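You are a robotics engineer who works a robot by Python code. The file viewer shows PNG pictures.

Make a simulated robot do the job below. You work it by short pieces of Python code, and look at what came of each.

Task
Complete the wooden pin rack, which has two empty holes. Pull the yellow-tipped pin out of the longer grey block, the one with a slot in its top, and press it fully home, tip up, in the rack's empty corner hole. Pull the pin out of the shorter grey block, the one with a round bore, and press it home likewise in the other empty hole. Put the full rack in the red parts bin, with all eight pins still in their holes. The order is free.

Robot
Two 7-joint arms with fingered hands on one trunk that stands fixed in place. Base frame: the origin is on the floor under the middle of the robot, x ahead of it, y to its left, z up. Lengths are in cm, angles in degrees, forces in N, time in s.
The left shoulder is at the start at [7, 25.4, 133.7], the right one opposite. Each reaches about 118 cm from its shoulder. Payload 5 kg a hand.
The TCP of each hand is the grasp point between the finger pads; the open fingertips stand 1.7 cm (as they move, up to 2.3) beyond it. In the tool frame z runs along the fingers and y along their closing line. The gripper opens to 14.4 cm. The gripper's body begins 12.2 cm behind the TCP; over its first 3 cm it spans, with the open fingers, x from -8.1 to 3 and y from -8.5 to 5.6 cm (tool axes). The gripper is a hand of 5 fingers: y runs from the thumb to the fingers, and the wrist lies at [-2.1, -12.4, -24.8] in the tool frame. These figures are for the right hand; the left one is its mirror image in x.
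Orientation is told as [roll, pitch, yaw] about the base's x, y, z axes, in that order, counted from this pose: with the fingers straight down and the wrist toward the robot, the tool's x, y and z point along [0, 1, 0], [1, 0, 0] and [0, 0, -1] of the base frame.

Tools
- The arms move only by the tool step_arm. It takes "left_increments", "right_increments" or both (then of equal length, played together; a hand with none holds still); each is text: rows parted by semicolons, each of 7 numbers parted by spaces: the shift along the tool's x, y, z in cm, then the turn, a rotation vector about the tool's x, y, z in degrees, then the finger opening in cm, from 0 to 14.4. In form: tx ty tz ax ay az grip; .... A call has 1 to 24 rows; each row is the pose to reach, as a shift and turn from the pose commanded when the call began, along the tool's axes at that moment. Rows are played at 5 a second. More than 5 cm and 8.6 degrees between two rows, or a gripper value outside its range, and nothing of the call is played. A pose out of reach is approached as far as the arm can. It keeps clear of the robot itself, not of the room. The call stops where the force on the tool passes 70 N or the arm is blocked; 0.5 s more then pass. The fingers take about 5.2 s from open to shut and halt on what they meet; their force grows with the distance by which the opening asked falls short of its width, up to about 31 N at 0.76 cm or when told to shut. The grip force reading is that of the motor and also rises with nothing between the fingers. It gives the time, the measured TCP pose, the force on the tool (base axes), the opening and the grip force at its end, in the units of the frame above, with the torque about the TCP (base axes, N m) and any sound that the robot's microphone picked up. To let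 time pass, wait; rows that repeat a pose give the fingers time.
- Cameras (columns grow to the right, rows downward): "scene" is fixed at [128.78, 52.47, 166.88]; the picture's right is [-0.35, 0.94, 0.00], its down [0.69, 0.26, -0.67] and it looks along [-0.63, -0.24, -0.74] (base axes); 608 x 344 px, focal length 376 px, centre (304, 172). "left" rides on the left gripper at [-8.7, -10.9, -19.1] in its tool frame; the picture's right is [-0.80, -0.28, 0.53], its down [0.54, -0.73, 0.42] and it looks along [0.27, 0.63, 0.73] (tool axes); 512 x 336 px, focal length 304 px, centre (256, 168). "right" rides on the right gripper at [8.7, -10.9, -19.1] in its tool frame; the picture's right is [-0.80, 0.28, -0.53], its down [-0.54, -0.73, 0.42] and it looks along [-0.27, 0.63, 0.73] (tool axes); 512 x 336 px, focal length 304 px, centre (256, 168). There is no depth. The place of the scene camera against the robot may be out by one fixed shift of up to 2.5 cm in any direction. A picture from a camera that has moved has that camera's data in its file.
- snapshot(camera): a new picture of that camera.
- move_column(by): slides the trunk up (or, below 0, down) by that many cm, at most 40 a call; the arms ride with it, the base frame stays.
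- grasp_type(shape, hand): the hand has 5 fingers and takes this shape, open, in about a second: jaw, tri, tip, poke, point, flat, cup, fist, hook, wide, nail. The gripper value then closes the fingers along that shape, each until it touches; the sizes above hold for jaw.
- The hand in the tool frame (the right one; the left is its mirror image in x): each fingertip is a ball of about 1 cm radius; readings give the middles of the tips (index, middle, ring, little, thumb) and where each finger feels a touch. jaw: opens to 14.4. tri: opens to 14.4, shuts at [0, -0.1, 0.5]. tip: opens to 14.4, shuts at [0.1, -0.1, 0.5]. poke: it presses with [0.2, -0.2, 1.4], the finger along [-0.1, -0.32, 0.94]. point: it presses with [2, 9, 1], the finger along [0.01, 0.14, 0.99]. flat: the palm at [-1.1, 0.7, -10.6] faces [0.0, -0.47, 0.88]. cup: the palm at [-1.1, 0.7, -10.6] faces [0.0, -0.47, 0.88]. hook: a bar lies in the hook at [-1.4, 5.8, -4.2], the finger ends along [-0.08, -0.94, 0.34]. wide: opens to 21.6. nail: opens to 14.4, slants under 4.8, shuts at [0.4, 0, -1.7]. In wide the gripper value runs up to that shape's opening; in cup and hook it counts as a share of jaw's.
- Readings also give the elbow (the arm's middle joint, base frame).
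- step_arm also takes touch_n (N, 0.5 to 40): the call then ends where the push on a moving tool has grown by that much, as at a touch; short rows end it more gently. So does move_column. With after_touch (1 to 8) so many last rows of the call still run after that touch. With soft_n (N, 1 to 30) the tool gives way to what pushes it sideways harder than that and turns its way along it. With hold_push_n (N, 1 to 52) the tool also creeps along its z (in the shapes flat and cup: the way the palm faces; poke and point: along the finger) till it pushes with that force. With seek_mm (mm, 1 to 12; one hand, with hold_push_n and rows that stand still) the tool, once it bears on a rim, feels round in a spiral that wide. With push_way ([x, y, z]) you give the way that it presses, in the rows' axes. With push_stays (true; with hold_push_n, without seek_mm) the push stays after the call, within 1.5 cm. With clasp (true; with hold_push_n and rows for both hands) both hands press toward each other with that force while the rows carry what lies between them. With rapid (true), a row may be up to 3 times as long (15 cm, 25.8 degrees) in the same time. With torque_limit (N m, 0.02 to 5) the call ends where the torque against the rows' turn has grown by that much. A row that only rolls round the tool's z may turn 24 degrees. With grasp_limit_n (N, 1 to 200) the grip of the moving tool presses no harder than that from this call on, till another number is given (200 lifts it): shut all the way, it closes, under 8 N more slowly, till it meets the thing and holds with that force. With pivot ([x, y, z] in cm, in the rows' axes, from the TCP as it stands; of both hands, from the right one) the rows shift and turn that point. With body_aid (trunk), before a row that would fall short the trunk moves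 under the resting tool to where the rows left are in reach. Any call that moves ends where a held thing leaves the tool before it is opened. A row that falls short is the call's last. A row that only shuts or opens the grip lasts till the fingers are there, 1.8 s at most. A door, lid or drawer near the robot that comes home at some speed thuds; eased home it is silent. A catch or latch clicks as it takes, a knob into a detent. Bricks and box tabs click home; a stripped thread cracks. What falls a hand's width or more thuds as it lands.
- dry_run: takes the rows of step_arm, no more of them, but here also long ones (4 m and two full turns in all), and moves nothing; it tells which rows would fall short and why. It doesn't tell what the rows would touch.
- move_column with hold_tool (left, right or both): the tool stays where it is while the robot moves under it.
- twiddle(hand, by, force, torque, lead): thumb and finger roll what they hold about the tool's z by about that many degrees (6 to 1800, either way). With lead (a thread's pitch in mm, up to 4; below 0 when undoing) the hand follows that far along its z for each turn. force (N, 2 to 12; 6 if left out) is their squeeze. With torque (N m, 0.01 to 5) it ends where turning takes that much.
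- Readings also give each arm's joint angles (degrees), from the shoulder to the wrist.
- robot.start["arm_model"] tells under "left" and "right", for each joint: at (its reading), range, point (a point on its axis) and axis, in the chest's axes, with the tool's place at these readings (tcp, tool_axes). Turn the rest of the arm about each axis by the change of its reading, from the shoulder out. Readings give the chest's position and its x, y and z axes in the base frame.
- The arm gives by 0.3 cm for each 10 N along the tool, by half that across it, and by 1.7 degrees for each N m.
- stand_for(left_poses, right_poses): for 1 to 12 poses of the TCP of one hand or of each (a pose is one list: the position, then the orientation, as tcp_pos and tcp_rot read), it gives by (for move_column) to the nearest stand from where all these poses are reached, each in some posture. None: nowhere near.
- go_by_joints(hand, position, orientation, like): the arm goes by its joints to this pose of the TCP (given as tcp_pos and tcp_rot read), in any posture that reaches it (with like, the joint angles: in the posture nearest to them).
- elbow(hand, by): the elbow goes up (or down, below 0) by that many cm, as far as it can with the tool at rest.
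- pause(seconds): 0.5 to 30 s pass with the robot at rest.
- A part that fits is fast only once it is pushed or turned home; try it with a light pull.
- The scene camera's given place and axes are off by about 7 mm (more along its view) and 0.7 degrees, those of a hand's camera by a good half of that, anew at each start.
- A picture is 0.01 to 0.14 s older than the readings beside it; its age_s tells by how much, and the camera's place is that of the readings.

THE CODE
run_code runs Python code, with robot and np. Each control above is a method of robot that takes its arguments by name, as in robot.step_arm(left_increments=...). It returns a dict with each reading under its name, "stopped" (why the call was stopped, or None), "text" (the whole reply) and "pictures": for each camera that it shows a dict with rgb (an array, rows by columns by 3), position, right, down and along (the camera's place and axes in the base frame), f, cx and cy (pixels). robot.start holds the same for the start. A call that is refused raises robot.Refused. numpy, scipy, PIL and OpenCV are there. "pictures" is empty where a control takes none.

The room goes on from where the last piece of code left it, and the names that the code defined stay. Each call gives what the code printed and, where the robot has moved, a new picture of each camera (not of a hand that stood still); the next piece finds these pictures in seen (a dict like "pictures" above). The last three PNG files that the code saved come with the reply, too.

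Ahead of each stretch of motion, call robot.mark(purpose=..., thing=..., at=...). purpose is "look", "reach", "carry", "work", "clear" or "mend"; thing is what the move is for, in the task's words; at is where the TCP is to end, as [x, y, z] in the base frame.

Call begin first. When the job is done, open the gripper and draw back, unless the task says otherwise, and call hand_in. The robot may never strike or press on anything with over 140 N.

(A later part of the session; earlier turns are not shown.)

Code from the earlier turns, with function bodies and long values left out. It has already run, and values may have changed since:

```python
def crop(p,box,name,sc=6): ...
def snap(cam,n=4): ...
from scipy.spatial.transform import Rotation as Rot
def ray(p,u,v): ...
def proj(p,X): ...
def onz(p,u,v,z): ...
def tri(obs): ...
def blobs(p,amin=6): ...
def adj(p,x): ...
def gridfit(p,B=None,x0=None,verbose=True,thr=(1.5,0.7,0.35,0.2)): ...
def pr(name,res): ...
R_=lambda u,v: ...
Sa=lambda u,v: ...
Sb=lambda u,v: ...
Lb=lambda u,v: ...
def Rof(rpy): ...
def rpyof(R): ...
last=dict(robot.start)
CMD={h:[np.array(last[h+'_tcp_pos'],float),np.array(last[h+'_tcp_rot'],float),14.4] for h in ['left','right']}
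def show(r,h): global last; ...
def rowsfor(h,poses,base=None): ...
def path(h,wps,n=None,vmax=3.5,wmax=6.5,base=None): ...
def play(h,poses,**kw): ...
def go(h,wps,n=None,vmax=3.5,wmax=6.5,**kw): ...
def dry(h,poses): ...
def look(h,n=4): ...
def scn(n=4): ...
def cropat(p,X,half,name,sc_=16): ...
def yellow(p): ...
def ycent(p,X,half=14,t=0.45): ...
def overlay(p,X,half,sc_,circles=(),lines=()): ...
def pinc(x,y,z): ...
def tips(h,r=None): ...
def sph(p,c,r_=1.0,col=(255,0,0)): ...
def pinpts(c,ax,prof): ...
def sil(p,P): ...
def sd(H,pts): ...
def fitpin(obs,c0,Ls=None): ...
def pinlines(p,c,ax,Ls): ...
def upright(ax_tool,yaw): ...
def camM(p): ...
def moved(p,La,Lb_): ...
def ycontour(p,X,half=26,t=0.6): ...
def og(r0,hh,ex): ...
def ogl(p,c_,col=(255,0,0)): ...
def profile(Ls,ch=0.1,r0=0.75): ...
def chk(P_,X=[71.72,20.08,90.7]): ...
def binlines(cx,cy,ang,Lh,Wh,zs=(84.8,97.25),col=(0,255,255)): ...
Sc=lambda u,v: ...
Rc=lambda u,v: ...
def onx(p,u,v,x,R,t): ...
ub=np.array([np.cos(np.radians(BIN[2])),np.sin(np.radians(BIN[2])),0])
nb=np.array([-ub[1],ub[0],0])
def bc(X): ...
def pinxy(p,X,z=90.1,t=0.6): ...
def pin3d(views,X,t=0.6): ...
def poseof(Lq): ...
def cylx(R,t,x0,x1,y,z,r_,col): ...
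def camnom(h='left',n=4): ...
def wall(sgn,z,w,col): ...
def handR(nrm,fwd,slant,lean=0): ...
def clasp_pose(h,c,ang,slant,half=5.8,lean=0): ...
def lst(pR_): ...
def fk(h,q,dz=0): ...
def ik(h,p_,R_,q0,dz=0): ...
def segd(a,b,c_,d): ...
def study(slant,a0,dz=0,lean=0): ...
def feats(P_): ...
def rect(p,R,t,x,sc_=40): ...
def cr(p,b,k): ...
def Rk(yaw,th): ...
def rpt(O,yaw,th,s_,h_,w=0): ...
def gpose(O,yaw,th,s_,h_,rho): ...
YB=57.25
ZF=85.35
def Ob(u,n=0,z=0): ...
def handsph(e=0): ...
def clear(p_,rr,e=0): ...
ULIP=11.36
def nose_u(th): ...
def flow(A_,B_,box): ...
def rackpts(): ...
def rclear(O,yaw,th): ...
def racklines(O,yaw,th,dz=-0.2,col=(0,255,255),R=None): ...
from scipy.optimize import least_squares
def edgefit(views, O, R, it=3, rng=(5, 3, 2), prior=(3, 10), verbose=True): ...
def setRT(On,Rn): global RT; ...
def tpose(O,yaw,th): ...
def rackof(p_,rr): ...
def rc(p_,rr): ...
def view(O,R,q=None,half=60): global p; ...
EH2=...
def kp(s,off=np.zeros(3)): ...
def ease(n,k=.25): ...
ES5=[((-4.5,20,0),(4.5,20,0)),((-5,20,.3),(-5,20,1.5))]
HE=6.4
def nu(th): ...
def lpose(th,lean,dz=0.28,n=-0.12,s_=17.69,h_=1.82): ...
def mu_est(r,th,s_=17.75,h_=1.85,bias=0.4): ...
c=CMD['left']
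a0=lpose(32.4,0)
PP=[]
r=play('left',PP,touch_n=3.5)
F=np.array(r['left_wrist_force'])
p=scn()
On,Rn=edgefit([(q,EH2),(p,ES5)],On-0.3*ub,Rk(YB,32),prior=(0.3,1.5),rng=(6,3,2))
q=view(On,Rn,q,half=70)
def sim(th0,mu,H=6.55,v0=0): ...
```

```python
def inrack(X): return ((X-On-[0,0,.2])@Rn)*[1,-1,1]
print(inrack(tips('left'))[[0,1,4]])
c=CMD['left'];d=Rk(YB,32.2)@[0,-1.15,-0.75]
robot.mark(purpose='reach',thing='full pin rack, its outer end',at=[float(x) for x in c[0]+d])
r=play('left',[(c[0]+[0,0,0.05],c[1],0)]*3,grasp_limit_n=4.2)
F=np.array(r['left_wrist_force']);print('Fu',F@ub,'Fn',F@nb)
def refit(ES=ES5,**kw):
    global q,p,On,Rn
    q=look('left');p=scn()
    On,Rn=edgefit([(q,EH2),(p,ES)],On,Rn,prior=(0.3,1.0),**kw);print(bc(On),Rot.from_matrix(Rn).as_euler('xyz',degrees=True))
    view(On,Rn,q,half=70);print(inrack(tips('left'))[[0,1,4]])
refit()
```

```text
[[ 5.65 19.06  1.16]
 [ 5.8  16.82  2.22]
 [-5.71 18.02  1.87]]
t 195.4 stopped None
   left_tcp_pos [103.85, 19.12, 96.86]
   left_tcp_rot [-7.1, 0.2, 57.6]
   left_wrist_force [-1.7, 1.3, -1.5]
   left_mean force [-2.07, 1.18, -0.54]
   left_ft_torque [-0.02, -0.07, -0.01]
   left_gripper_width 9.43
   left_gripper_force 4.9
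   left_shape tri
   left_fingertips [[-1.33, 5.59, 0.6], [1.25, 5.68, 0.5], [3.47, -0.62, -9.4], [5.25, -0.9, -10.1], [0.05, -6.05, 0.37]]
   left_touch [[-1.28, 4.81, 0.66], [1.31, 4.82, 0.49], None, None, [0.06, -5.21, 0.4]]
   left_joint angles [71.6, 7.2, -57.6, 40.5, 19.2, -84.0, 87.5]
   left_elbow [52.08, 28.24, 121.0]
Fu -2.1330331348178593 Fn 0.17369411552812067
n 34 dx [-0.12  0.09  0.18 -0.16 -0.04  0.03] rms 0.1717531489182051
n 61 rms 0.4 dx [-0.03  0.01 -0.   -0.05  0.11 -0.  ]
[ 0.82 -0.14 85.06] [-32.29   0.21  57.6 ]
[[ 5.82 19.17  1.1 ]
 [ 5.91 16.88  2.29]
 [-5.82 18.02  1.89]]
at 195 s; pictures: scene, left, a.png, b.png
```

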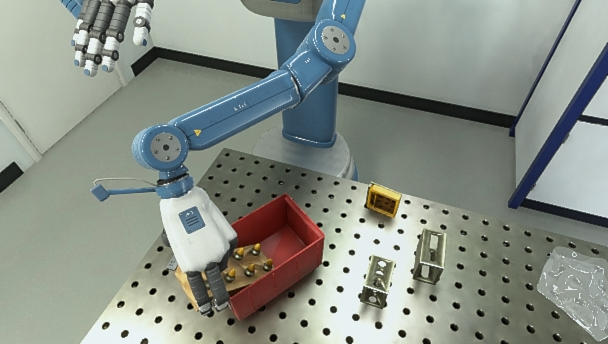

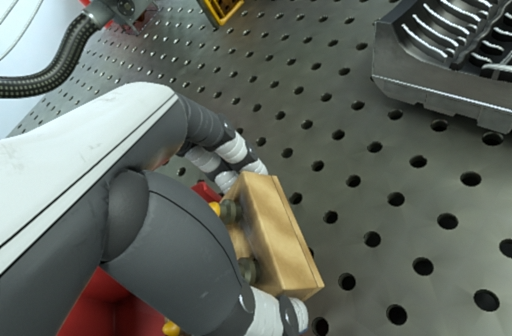

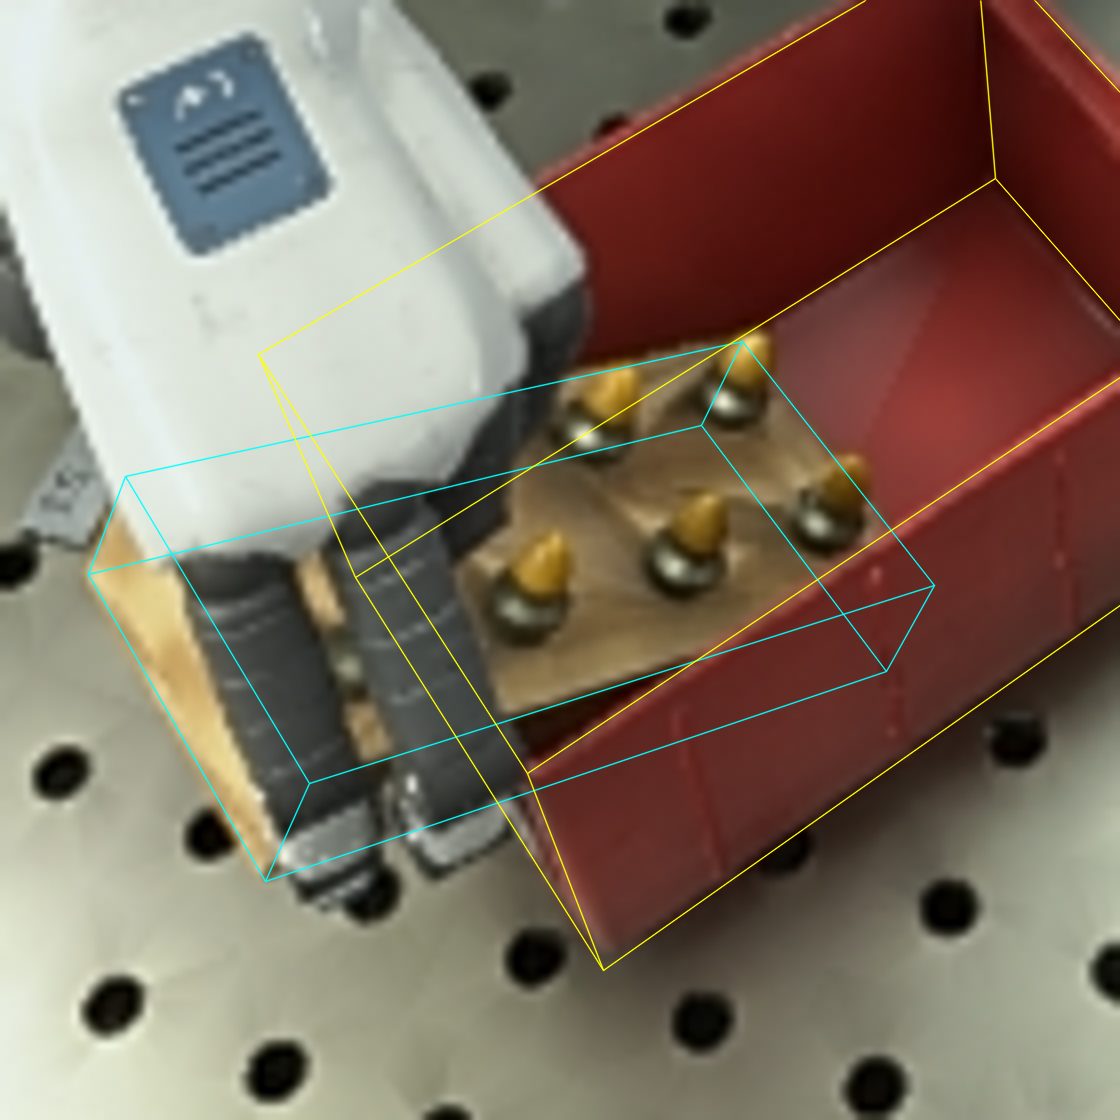

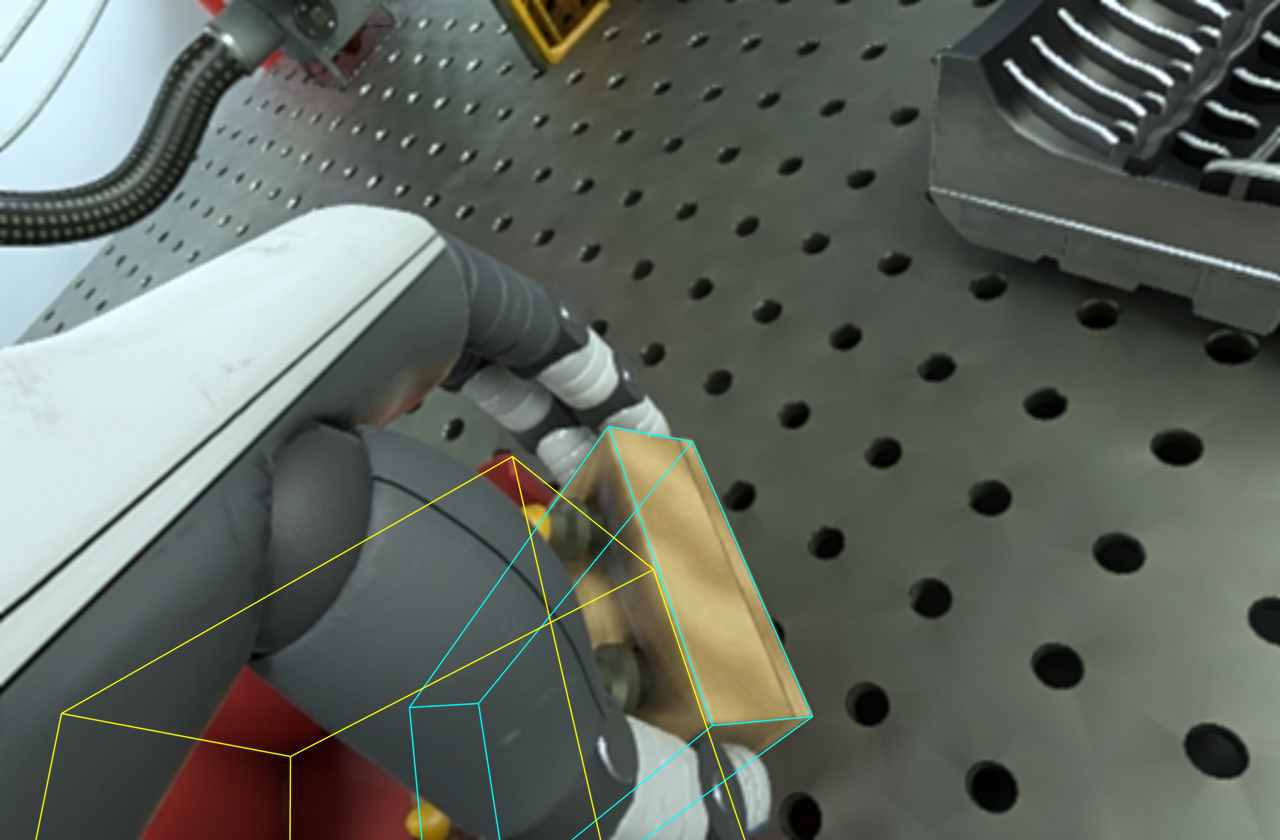

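```python
c=CMD['left'];d=Rk(YB,32.2)@[0,-1.0,-0.6]
PP=[(c[0]+d*f,c[1],0) for f in ease(5)]
robot.mark(purpose='reach',thing='full pin rack, its outer end',at=[float(x) for x in PP[-1][0]])
r=play('left',PP)
F=np.array(r['left_wrist_force']);print('Fu',F@ub,'Fn',F@nb)
refit()
```

```text
t 196.6 stopped None
   left_tcp_pos [104.68, 18.56, 96.96]
   left_tcp_rot [-6.9, 0.2, 57.6]
   left_wrist_force [-3.4, 2.3, -0.5]
   left_ft_torque [0.04, 0.0, -0.03]
   left_gripper_width 9.46
   left_gripper_force 4.0
   left_shape tri
   left_fingertips [[-1.33, 5.59, 0.6], [1.25, 5.68, 0.5], [3.62, -0.68, -9.0], [5.22, -0.9, -9.68], [0.06, -6.13, 0.34]]
   left_touch [[-1.24, 4.86, 0.6], [1.29, 4.81, 0.45], None, None, [0.12, -5.24, 0.44]]
   left_joint angles [73.2, 4.6, -57.5, 34.9, 19.1, -81.7, 86.4]
   left_elbow [52.35, 26.25, 122.02]
Fu -4.10377392822532 Fn 0.09507652716692333
n 32 dx [-0.04  0.1   0.32 -0.01  0.2   0.14] rms 0.17848054935358523
n 51 rms 0.76 dx [-0.   -0.22  0.41  0.01  0.57  0.49]
[ 0.94 -0.43 85.47] [-32.28   0.95  57.71]
[[ 5.91 19.8   0.42]
 [ 6.01 17.51  1.62]
 [-5.81 18.56  1.13]]
at 197 s; pictures: scene, left, a.png, b.png
```

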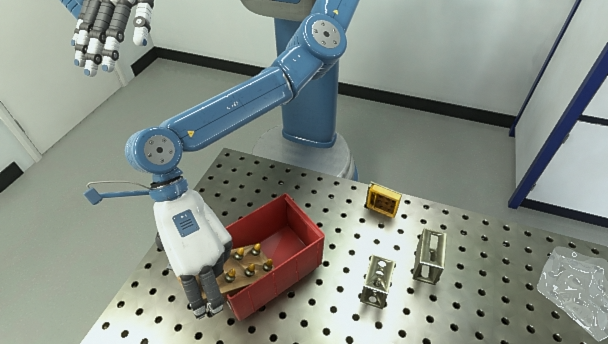

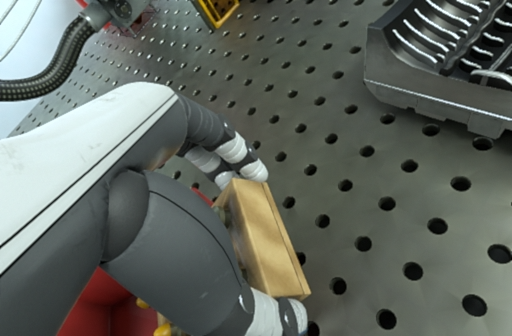

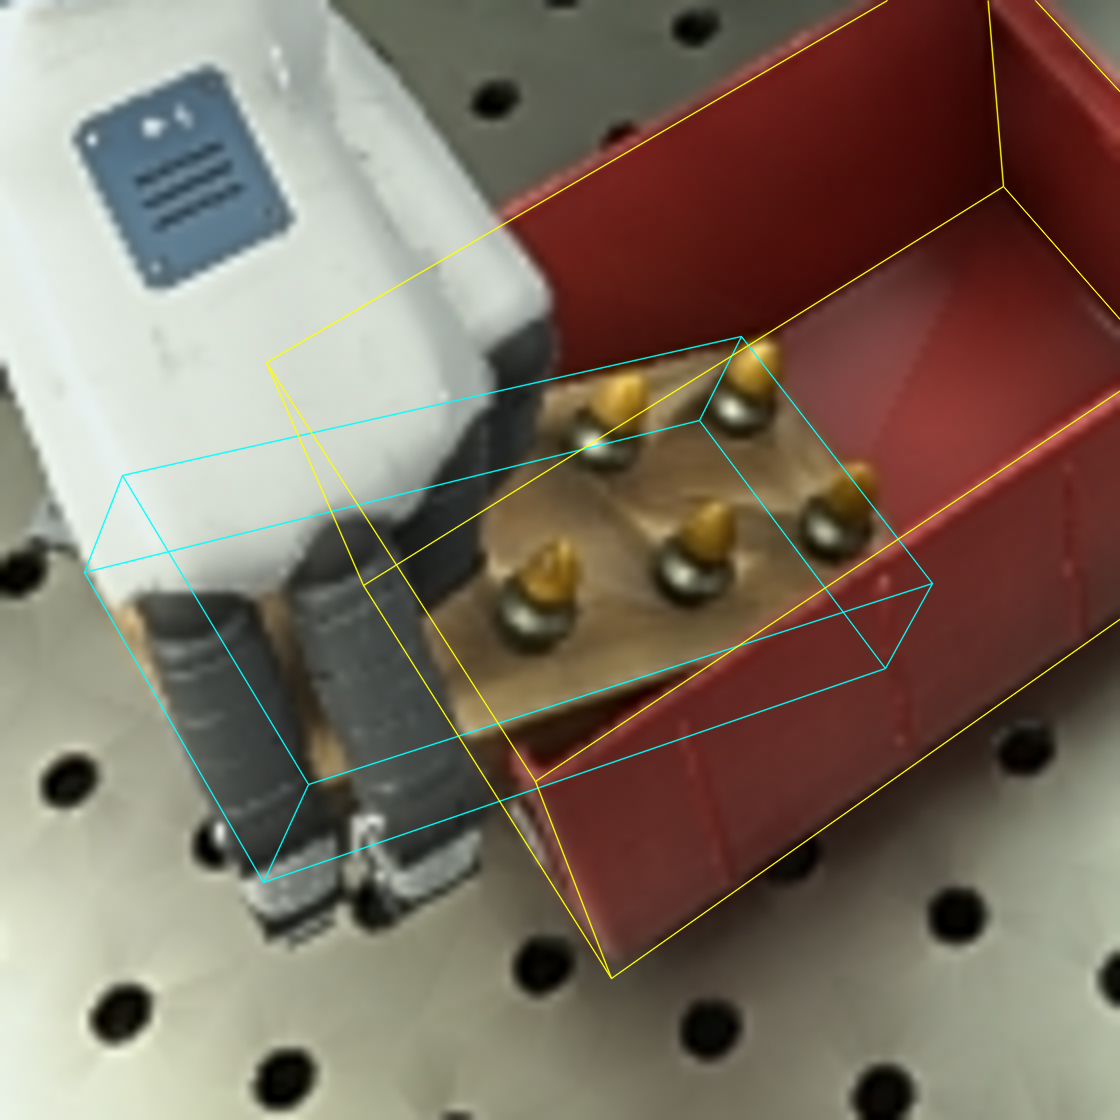

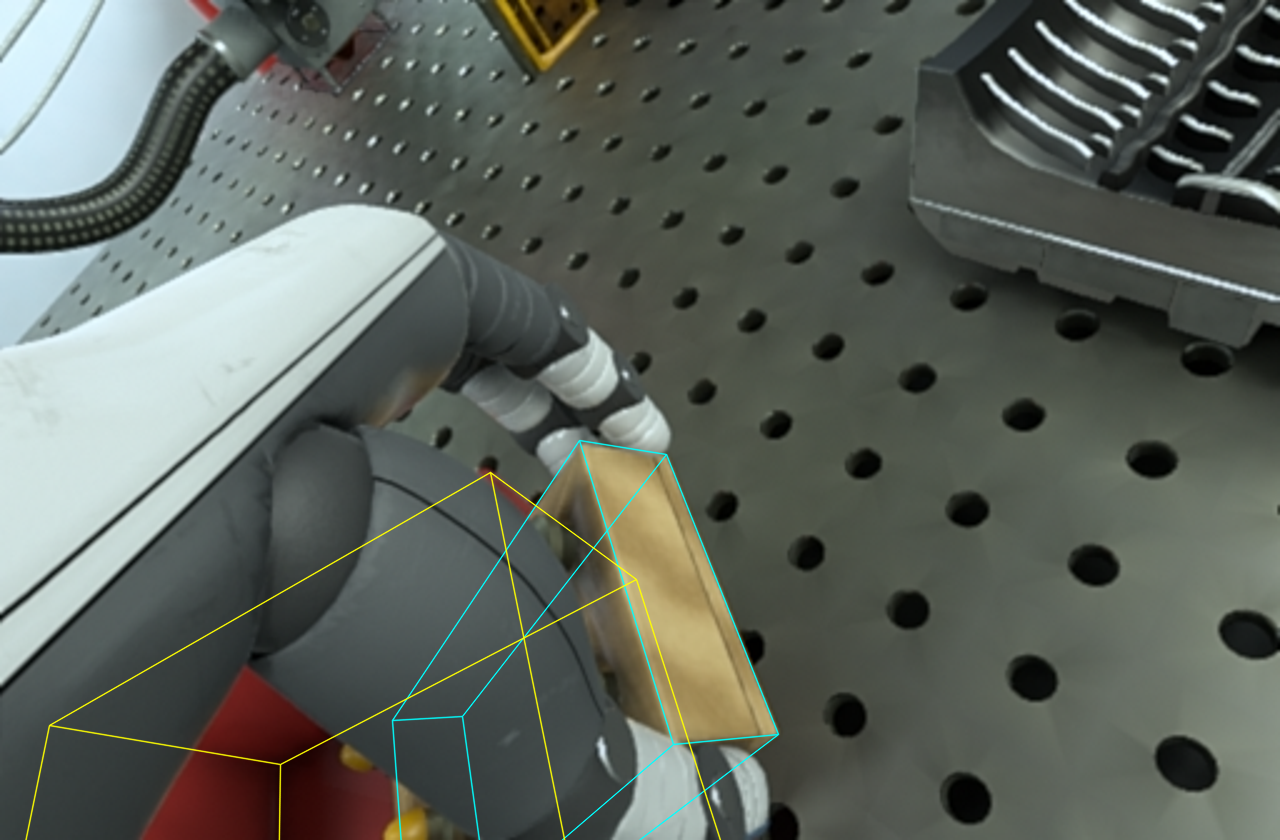

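```python
On=Ob(0.82,-0.14,85.06-ZF);Rn=Rk(57.6,32.3)
ES6=[((-4.8,0,3.5),(-4,0,3.5)),((-1,0,3.5),(0.5,0,3.5)),((-5,0.7,3.5),(-5,3,3.5)),((-5,5.5,3.5),(-5,7,3.5)),((5,10,3.5),(5,14,3.5))]
refit(ES6,rng=(2,2,2))
def slide(th1,n,drho=0):
    global HE
    th0=-Rot.from_matrix(Rn).as_euler('xyz',degrees=True)[0];HE=(ULIP-bc(On)[0])*np.tan(np.radians(th0))
    g=inrack(np.array(last['left_tcp_pos'])+Rof(last['left_tcp_rot'])@[0,-.03,.52]);l0=last['left_tcp_rot'][0]+th0-20.1
    c=CMD['left'];a0=lpose(th0,l0,s_=g[1],h_=g[2]);out=[]
    for f in ease(n):
        a=lpose(th0+(th1-th0)*f,l0+drho*f,s_=g[1],h_=g[2]);out.append((c[0]+a[0]-a0[0],c[1]+a[1]-a0[1],0))
    print('HE',HE,'grip',g,th1,clear(out[-1][0]-c[0]+last['left_tcp_pos'],out[-1][1]));return out
for t_ in (28,27,26): PP=slide(t_,8)
PP=slide(27,9)
res=robot.dry_run(left_increments=rowsfor('left',PP))['text'];print(res)
if 'every row is in reach' in res and abs(HE-6.65)<.25:
    robot.mark(purpose='carry',thing='full pin rack',at=[float(x) for x in PP[-1][0]])
    r=play('left',PP)
    F=np.array(r['left_wrist_force']);print('Fu',F@ub,'Fn',F@nb)
    On=Ob(nu(27),-0.14,85.06-ZF);Rn=Rk(57.6,27);refit(ES6)
```

```text
n 32 dx [-0.05  0.1   0.32 -0.01  0.19  0.14] rms 0.17176138397126228
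n 87 rms 0.65 dx [ 0.01  0.12  0.28  1.58 -0.11 -0.38]
[ 0.57  0.04 85.54] [-30.72  -0.3   57.34]
[[ 5.78 19.96  0.62]
 [ 5.86 17.64  1.75]
 [-5.94 18.9   1.48]]
HE 6.411922432505426 grip [ 0.16 18.83  1.26] 28 {'index': 3.35, 'middle': 0.8, 'thumb': 2.0, 'ring': 3.58, 'little': 5.56}
HE 6.411922432505426 grip [ 0.16 18.83  1.26] 27 {'index': 3.01, 'middle': 0.46, 'thumb': 1.65, 'ring': 3.5, 'little': 5.46}
HE 6.411922432505426 grip [ 0.16 18.83  1.26] 26 {'index': 2.64, 'middle': 0.08, 'thumb': 1.26, 'ring': 3.45, 'little': 5.35}
HE 6.411922432505426 grip [ 0.16 18.83  1.26] 27 {'index': 3.01, 'middle': 0.46, 'thumb': 1.65, 'ring': 3.5, 'little': 5.46}
every row is in reach
left fingertips at the last pose, as now bent (base frame): [[107.9, 23.1, 95.2], [105.7, 24.5, 95.2], [99.9, 20.7, 104.6], [98.4, 21.4, 105.2], [100.4, 14.0, 95.4]]
t 198.9 stopped None
   left_tcp_pos [103.96, 19.0, 96.0]
   left_tcp_rot [-3.1, 0.3, 57.3]
   left_wrist_force [-0.7, 0.9, 0.3]
   left_ft_torque [-0.05, -0.01, -0.05]
   left_gripper_width 9.32
   left_gripper_force 4.7
   left_shape tri
   left_fingertips [[-1.16, 5.6, 0.62], [1.25, 5.68, 0.5], [3.62, -0.68, -9.0], [5.22, -0.9, -9.68], [-0.01, -6.05, 0.37]]
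   left_touch [[-1.21, 4.7, 0.68], [1.29, 4.84, 0.45], None, None, [-0.01, -5.12, 0.47]]
   left_joint angles [73.8, 3.0, -57.9, 31.1, 19.0, -82.3, 83.8]
   left_elbow [52.57, 24.86, 122.34]
Fu -1.0756043333062693 Fn 0.3782529817103576
n 38 dx [-0.09  0.07  0.36  0.01  0.14  0.08] rms 0.1540268161477501
n 86 rms 0.68 dx [ 0.15 -0.05  0.46 -0.39 -0.14 -0.15]
[-1.03 -0.06 85.47] [-27.39  -0.19  57.53]
[[ 5.78 19.96  0.61]
 [ 5.87 17.82  1.71]
 [-5.86 19.02  1.42]]
at 199 s; pictures: scene, left, a.png, b.png
```

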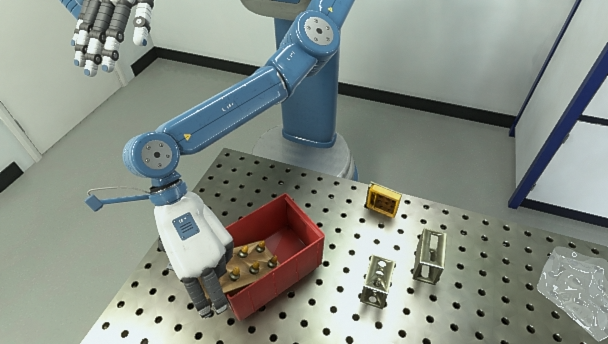

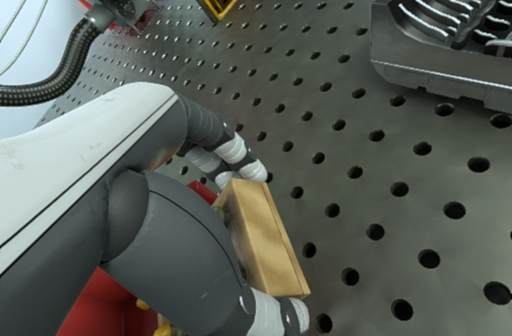

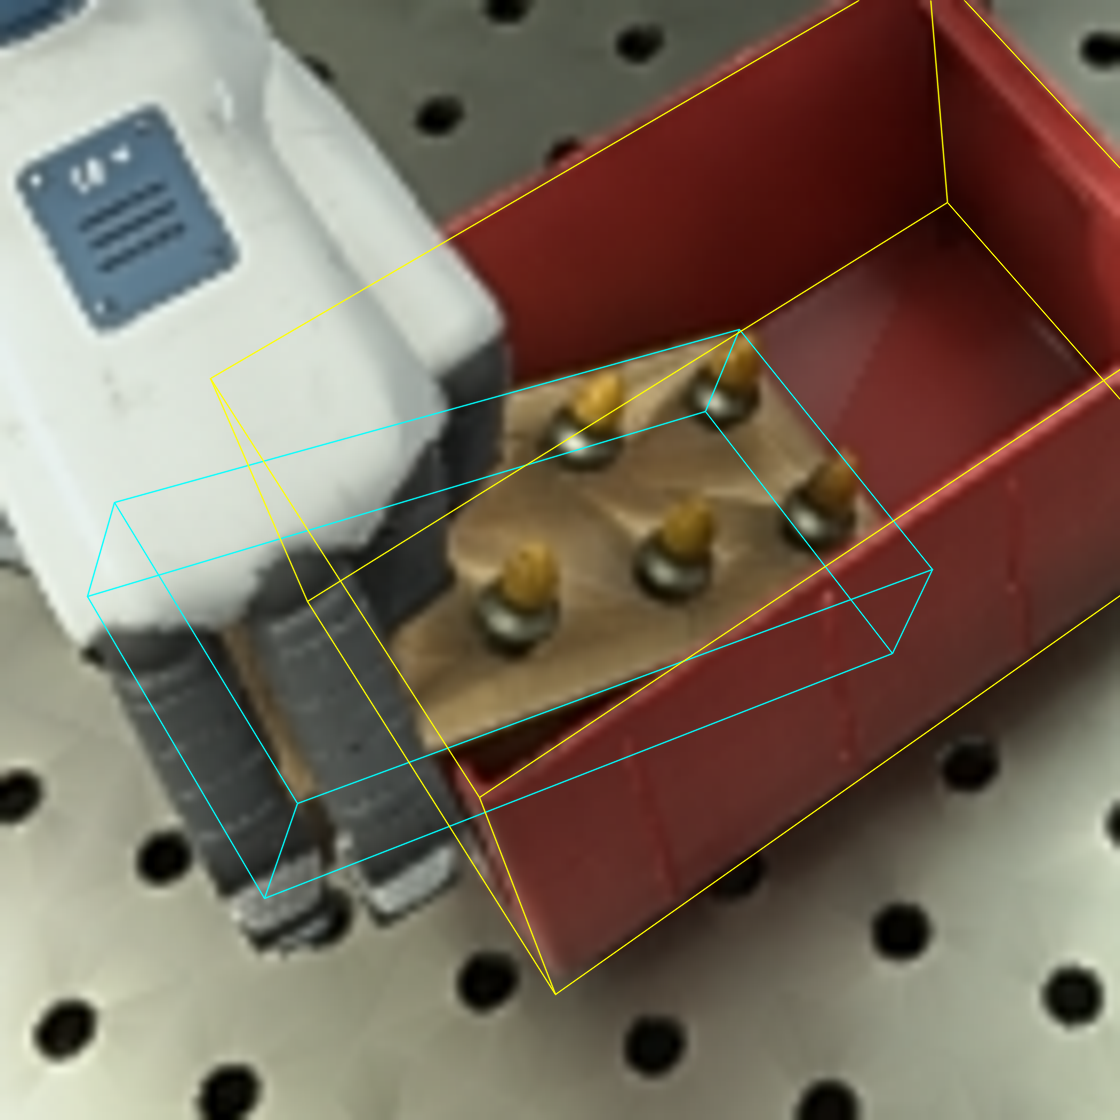

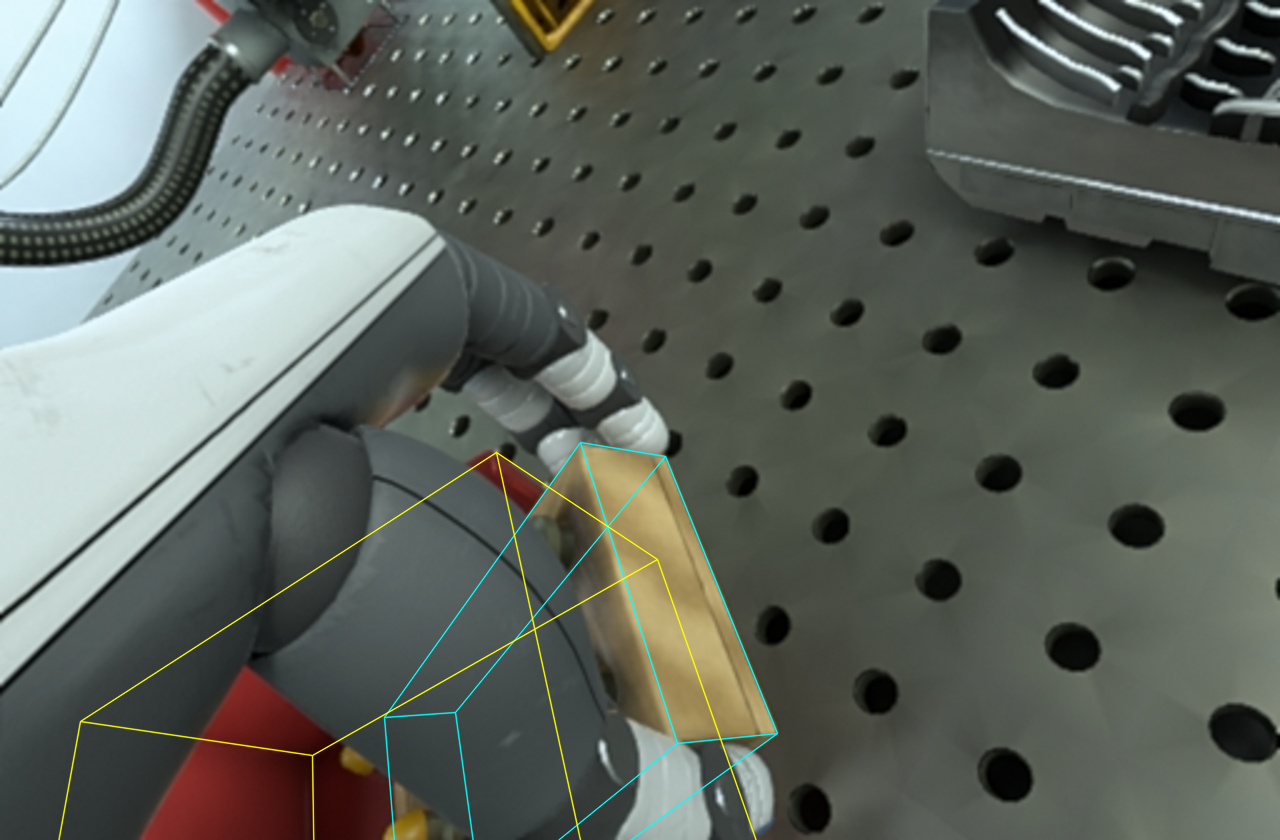

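```python
c=CMD['left'];d=Rk(YB,27.7)@[0,-0.5,-0.8]
PP=[(c[0]+d*f,c[1],0) for f in ease(4)]
res=robot.dry_run(left_increments=rowsfor('left',PP))['text'];print(res)
if 'every row is in reach' in res:
    robot.mark(purpose='reach',thing='full pin rack, its outer end',at=[float(x) for x in PP[-1][0]])
    r=play('left',PP)
    F=np.array(r['left_wrist_force']);print('Fu',F@ub,'Fn',F@nb)
    EH2=[((-4.5,20,0),(0,20,0)),((0,20,0),(4.5,20,0)),((5,20,0.3),(5,20,3)),((-5,20,0.3),(-5,20,2.2))]
    refit(ES6)
```

```text
every row is in reach
left fingertips at the last pose, as now bent (base frame): [[108.5, 22.7, 94.7], [106.4, 24.0, 94.7], [100.6, 20.3, 104.1], [99.1, 21.0, 104.7], [101.2, 13.5, 94.9]]
t 200.0 stopped None
   left_tcp_pos [104.52, 18.49, 95.35]
   left_tcp_rot [-3.0, 0.3, 57.3]
   left_wrist_force [-2.6, 0.1, 3.3]
   left_ft_torque [0.02, 0.01, -0.06]
   left_gripper_width 9.55
   left_gripper_force 4.4
   left_shape tri
   left_fingertips [[-1.16, 5.6, 0.62], [1.25, 5.68, 0.5], [3.62, -0.68, -9.0], [5.22, -0.9, -9.68], [0.12, -6.05, 0.36]]
   left_touch [[-0.81, 4.8, 0.75], [1.35, 4.82, 0.56], [4.23, 2.53, -3.95], None, [0.13, -5.22, 0.4]]
   left_joint angles [75.4, -0.2, -57.8, 23.7, 19.0, -78.7, 82.6]
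   left_elbow [52.81, 21.98, 124.2]
Fu -2.24079888084422 Fn -1.3224297242603449
n 35 dx [-0.02  0.11  0.33 -0.16  0.17  0.15] rms 0.15604615477051864
n 76 rms 0.79 dx [-0.02 -0.03 -0.07 -0.25  0.2   0.31]
[-1.   -0.16 85.36] [-27.64   0.13  57.72]
[[ 5.64 20.38 -0.27]
 [ 5.73 18.24  0.84]
 [-6.   19.27  0.57]]
at 200 s; pictures: scene, left, a.png, b.png
```

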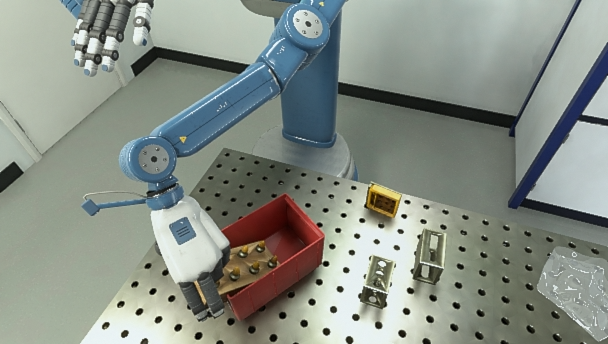

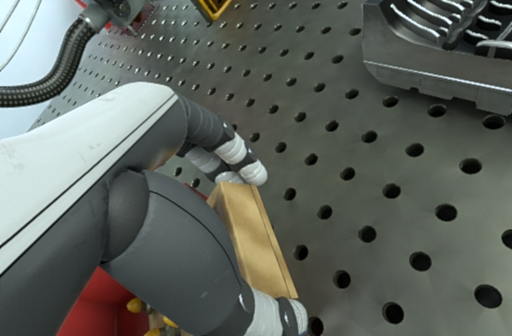

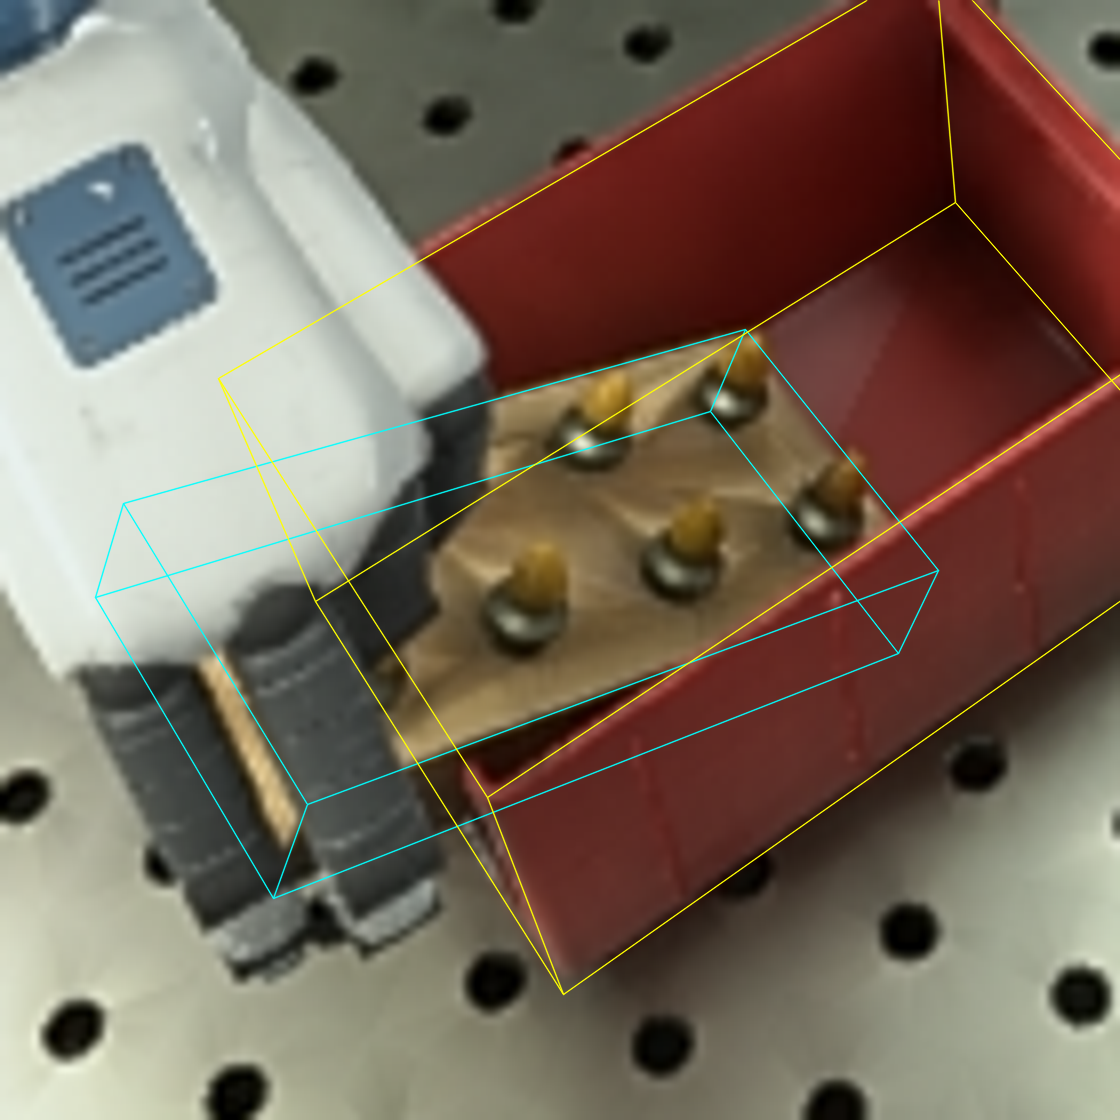

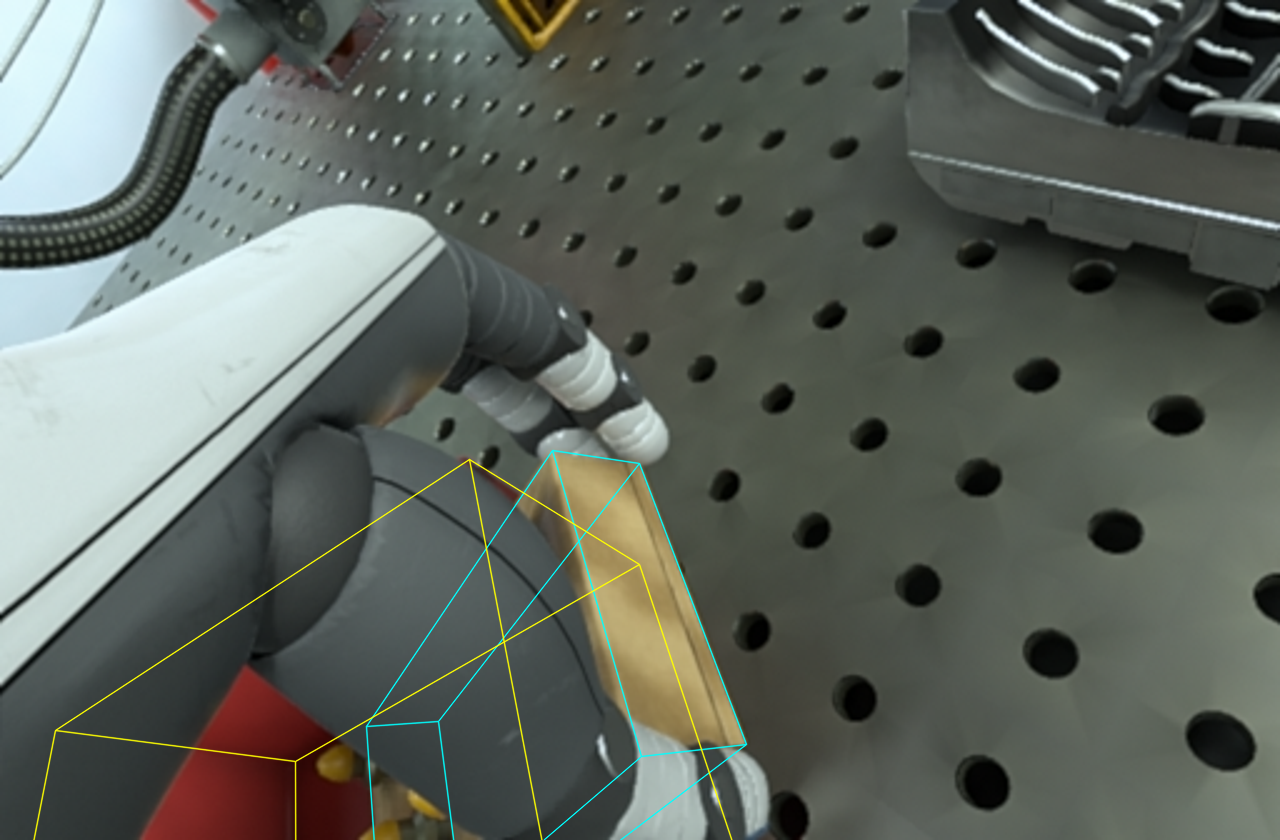

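```python
for t_ in (25,24.5,24): PP=slide(t_,8)
PP=[(a+[0,0,0.08],b,g) for a,b,g in slide(24.1,9)]
res=robot.dry_run(left_increments=rowsfor('left',PP))['text'];print(res)
if 'every row is in reach' in res:
    robot.mark(purpose='carry',thing='full pin rack',at=[float(x) for x in PP[-1][0]])
    r=play('left',PP)
    F=np.array(r['left_wrist_force']);print('Fu',F@ub,'Fn',F@nb)
    On=Ob(nu(24.1),-0.14,85.36-ZF);Rn=Rk(57.6,24.1);refit(ES6)
```

```text
HE 6.470893907374619 grip [ 0.01 19.34  0.34] 25 {'index': 2.93, 'middle': 0.38, 'thumb': 1.55, 'ring': 2.76, 'little': 4.91}
HE 6.470893907374619 grip [ 0.01 19.34  0.34] 24.5 {'index': 2.7, 'middle': 0.15, 'thumb': 1.32, 'ring': 2.76, 'little': 4.86}
HE 6.470893907374619 grip [ 0.01 19.34  0.34] 24 {'index': 2.47, 'middle': -0.07, 'thumb': 1.09, 'ring': 2.78, 'little': 4.8}
HE 6.470893907374619 grip [ 0.01 19.34  0.34] 24.1 {'index': 2.51, 'middle': -0.03, 'thumb': 1.13, 'ring': 2.77, 'little': 4.82}
every row is in reach
left fingertips at the last pose, as now bent (base frame): [[107.2, 23.5, 93.7], [105.1, 24.9, 93.8], [99.8, 20.8, 103.3], [98.3, 21.5, 104.0], [99.8, 14.4, 93.9]]
t 202.1 stopped None
   left_tcp_pos [103.45, 19.33, 94.5]
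   left_tcp_rot [0.4, 0.1, 57.1]
   left_wrist_force [0.2, -0.4, -0.7]
   left_ft_torque [0.03, -0.02, -0.08]
   left_gripper_width 9.29
   left_gripper_force 3.6
   left_shape tri
   left_fingertips [[-1.33, 5.48, 0.63], [1.3, 5.64, 0.66], [3.62, -0.68, -9.0], [5.22, -0.9, -9.68], [-0.11, -6.07, 0.36]]
   left_touch [[-0.77, 4.87, 0.58], [1.31, 4.79, 0.6], [4.3, 2.32, -4.04], None, [-0.04, -5.1, 0.42]]
   left_joint angles [77.1, 0.5, -69.7, 23.0, 29.6, -79.5, 83.1]
   left_elbow [52.99, 22.66, 124.36]
Fu 0.3845975911400761 Fn -0.22822071091215823
n 35 dx [ 0.02  0.14  0.36 -0.05  0.12  0.12] rms 0.19229447070291564
n 75 rms 0.47 dx [ 0.17 -0.11  0.1  -0.51 -0.29  0.34]
[-2.85 -0.19 85.39] [-24.61  -0.12  58.03]
[[ 5.6  20.58 -0.35]
 [ 5.8  18.19  0.73]
 [-5.93 19.44  0.52]]
at 202 s; pictures: scene, left, a.png, b.png
```

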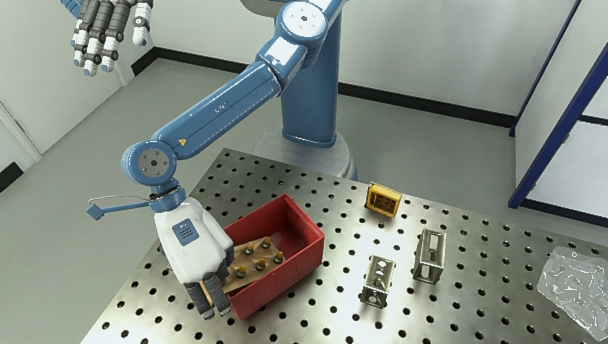

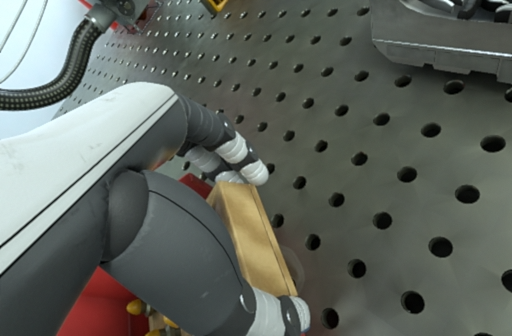

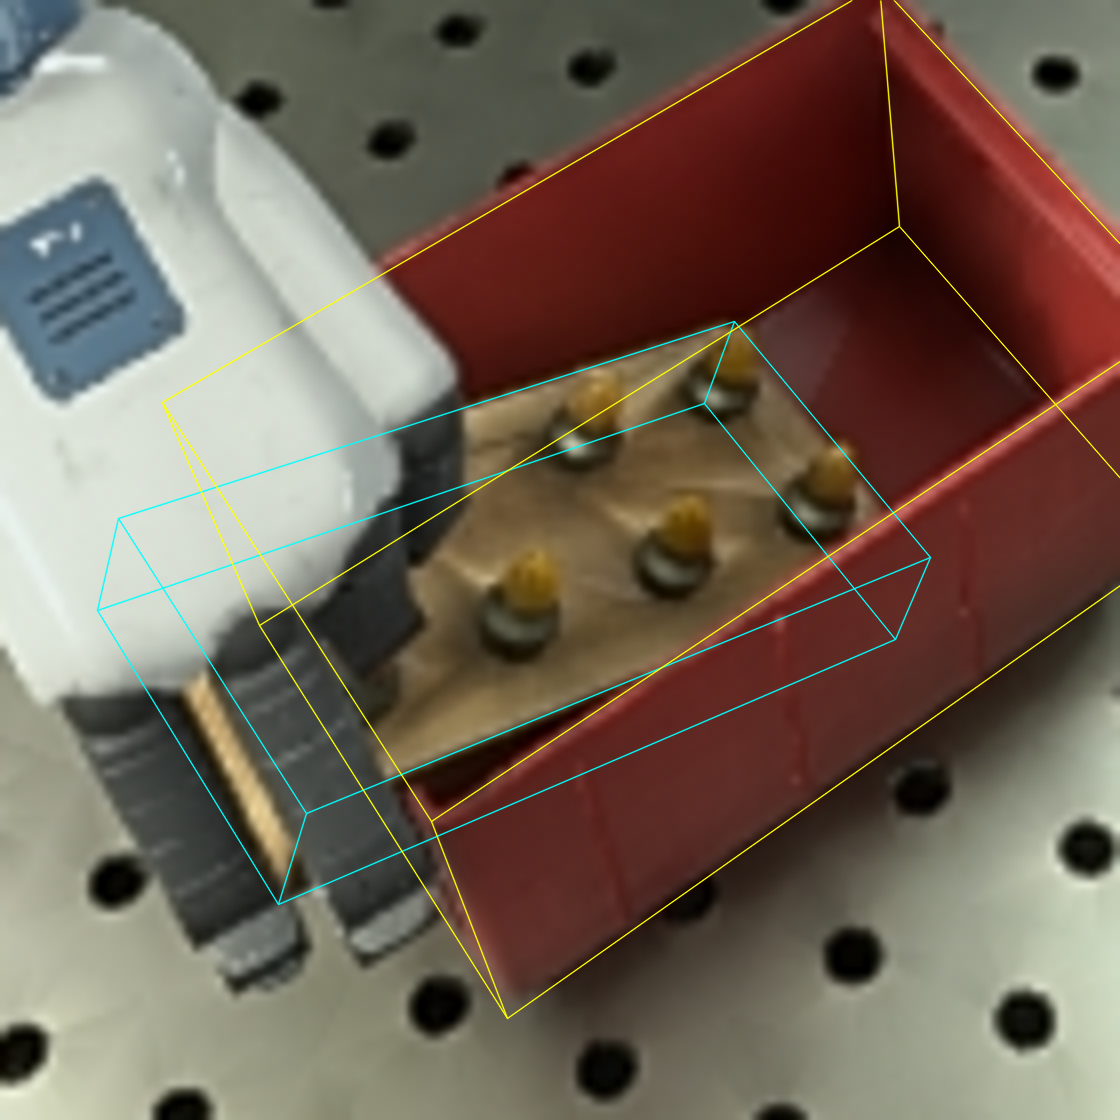

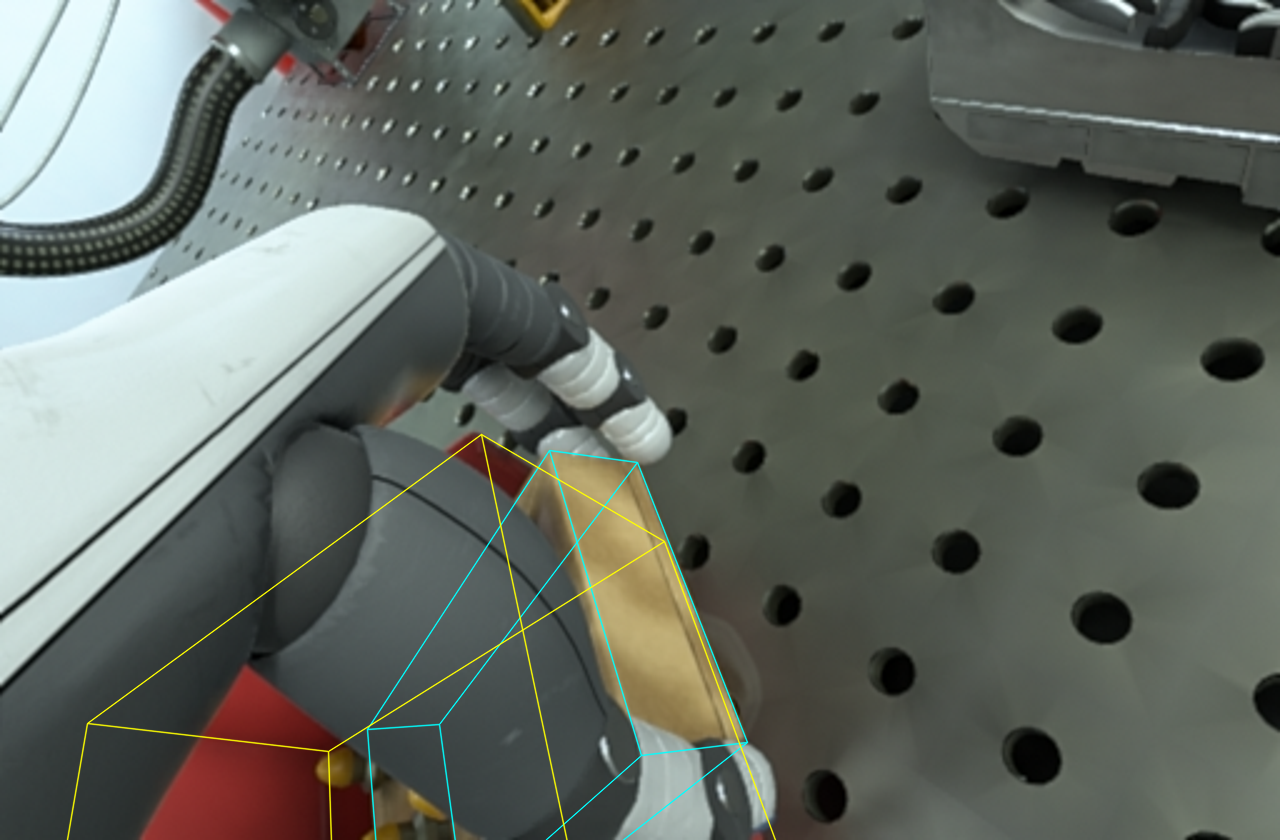

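```python
c=CMD['left']
PP=[(c[0]+[0,0,0.05],c[1],9.9),(c[0]+[0,0,0.2],c[1],10.3),(c[0]+[0,0,0.5]+0.05*ub,c[1]-[0.5,0,0],10.8),(c[0]+[0,0,1.0]+0.2*ub,c[1]-[1,0,0],11.0)]
robot.mark(purpose='clear',thing='full pin rack',at=[float(x) for x in PP[-1][0]])
r=play('left',PP)
q=look('left');view(On,Rn,q,half=70);print(r['text'][-300:])
```

```text
t 205.4 stopped None
   left_tcp_pos [103.3, 19.27, 95.2]
   left_tcp_rot [-0.7, 0.0, 57.2]
   left_wrist_force [-0.3, -1.3, 0.6]
   left_ft_torque [-0.03, 0.02, -0.01]
   left_gripper_width 10.92
   left_gripper_force 0.0
   left_shape tri
   left_fingertips [[-1.27, 6.43, 0.58], [1.33, 6.47, 0.58], [3.46, -1.0, -7.9], [5.1, -1.06, -8.85], [0.03, -6.64, 0.32]]
   left_joint angles [76.6, 3.0, -69.3, 28.5, 29.3, -81.8, 84.9]
   left_elbow [52.58, 24.55, 124.17]
n 38 dx [-0.14  0.07  0.28 -0.1  -0.12  0.03] rms 0.1715559843952009
.5, 24.5, -49.4, 115.1, 48.6, -116.0, 62.9]
right_elbow: [49.8, -42.31, 124.33]
left joints allow a turn about the tool's z of: [100.0, 0.0]
trunk travel left (down, up): [-43.6, 50.4]
chest position: [0.88, -0.01, 133.85]
chest axes: [[1.0, 0.0, -0.0071], [0.0, 1.0, 0.0001], [0.0071, -0.0001, 1.0]]
at 205 s; pictures: scene, left, a.png, b.png
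```

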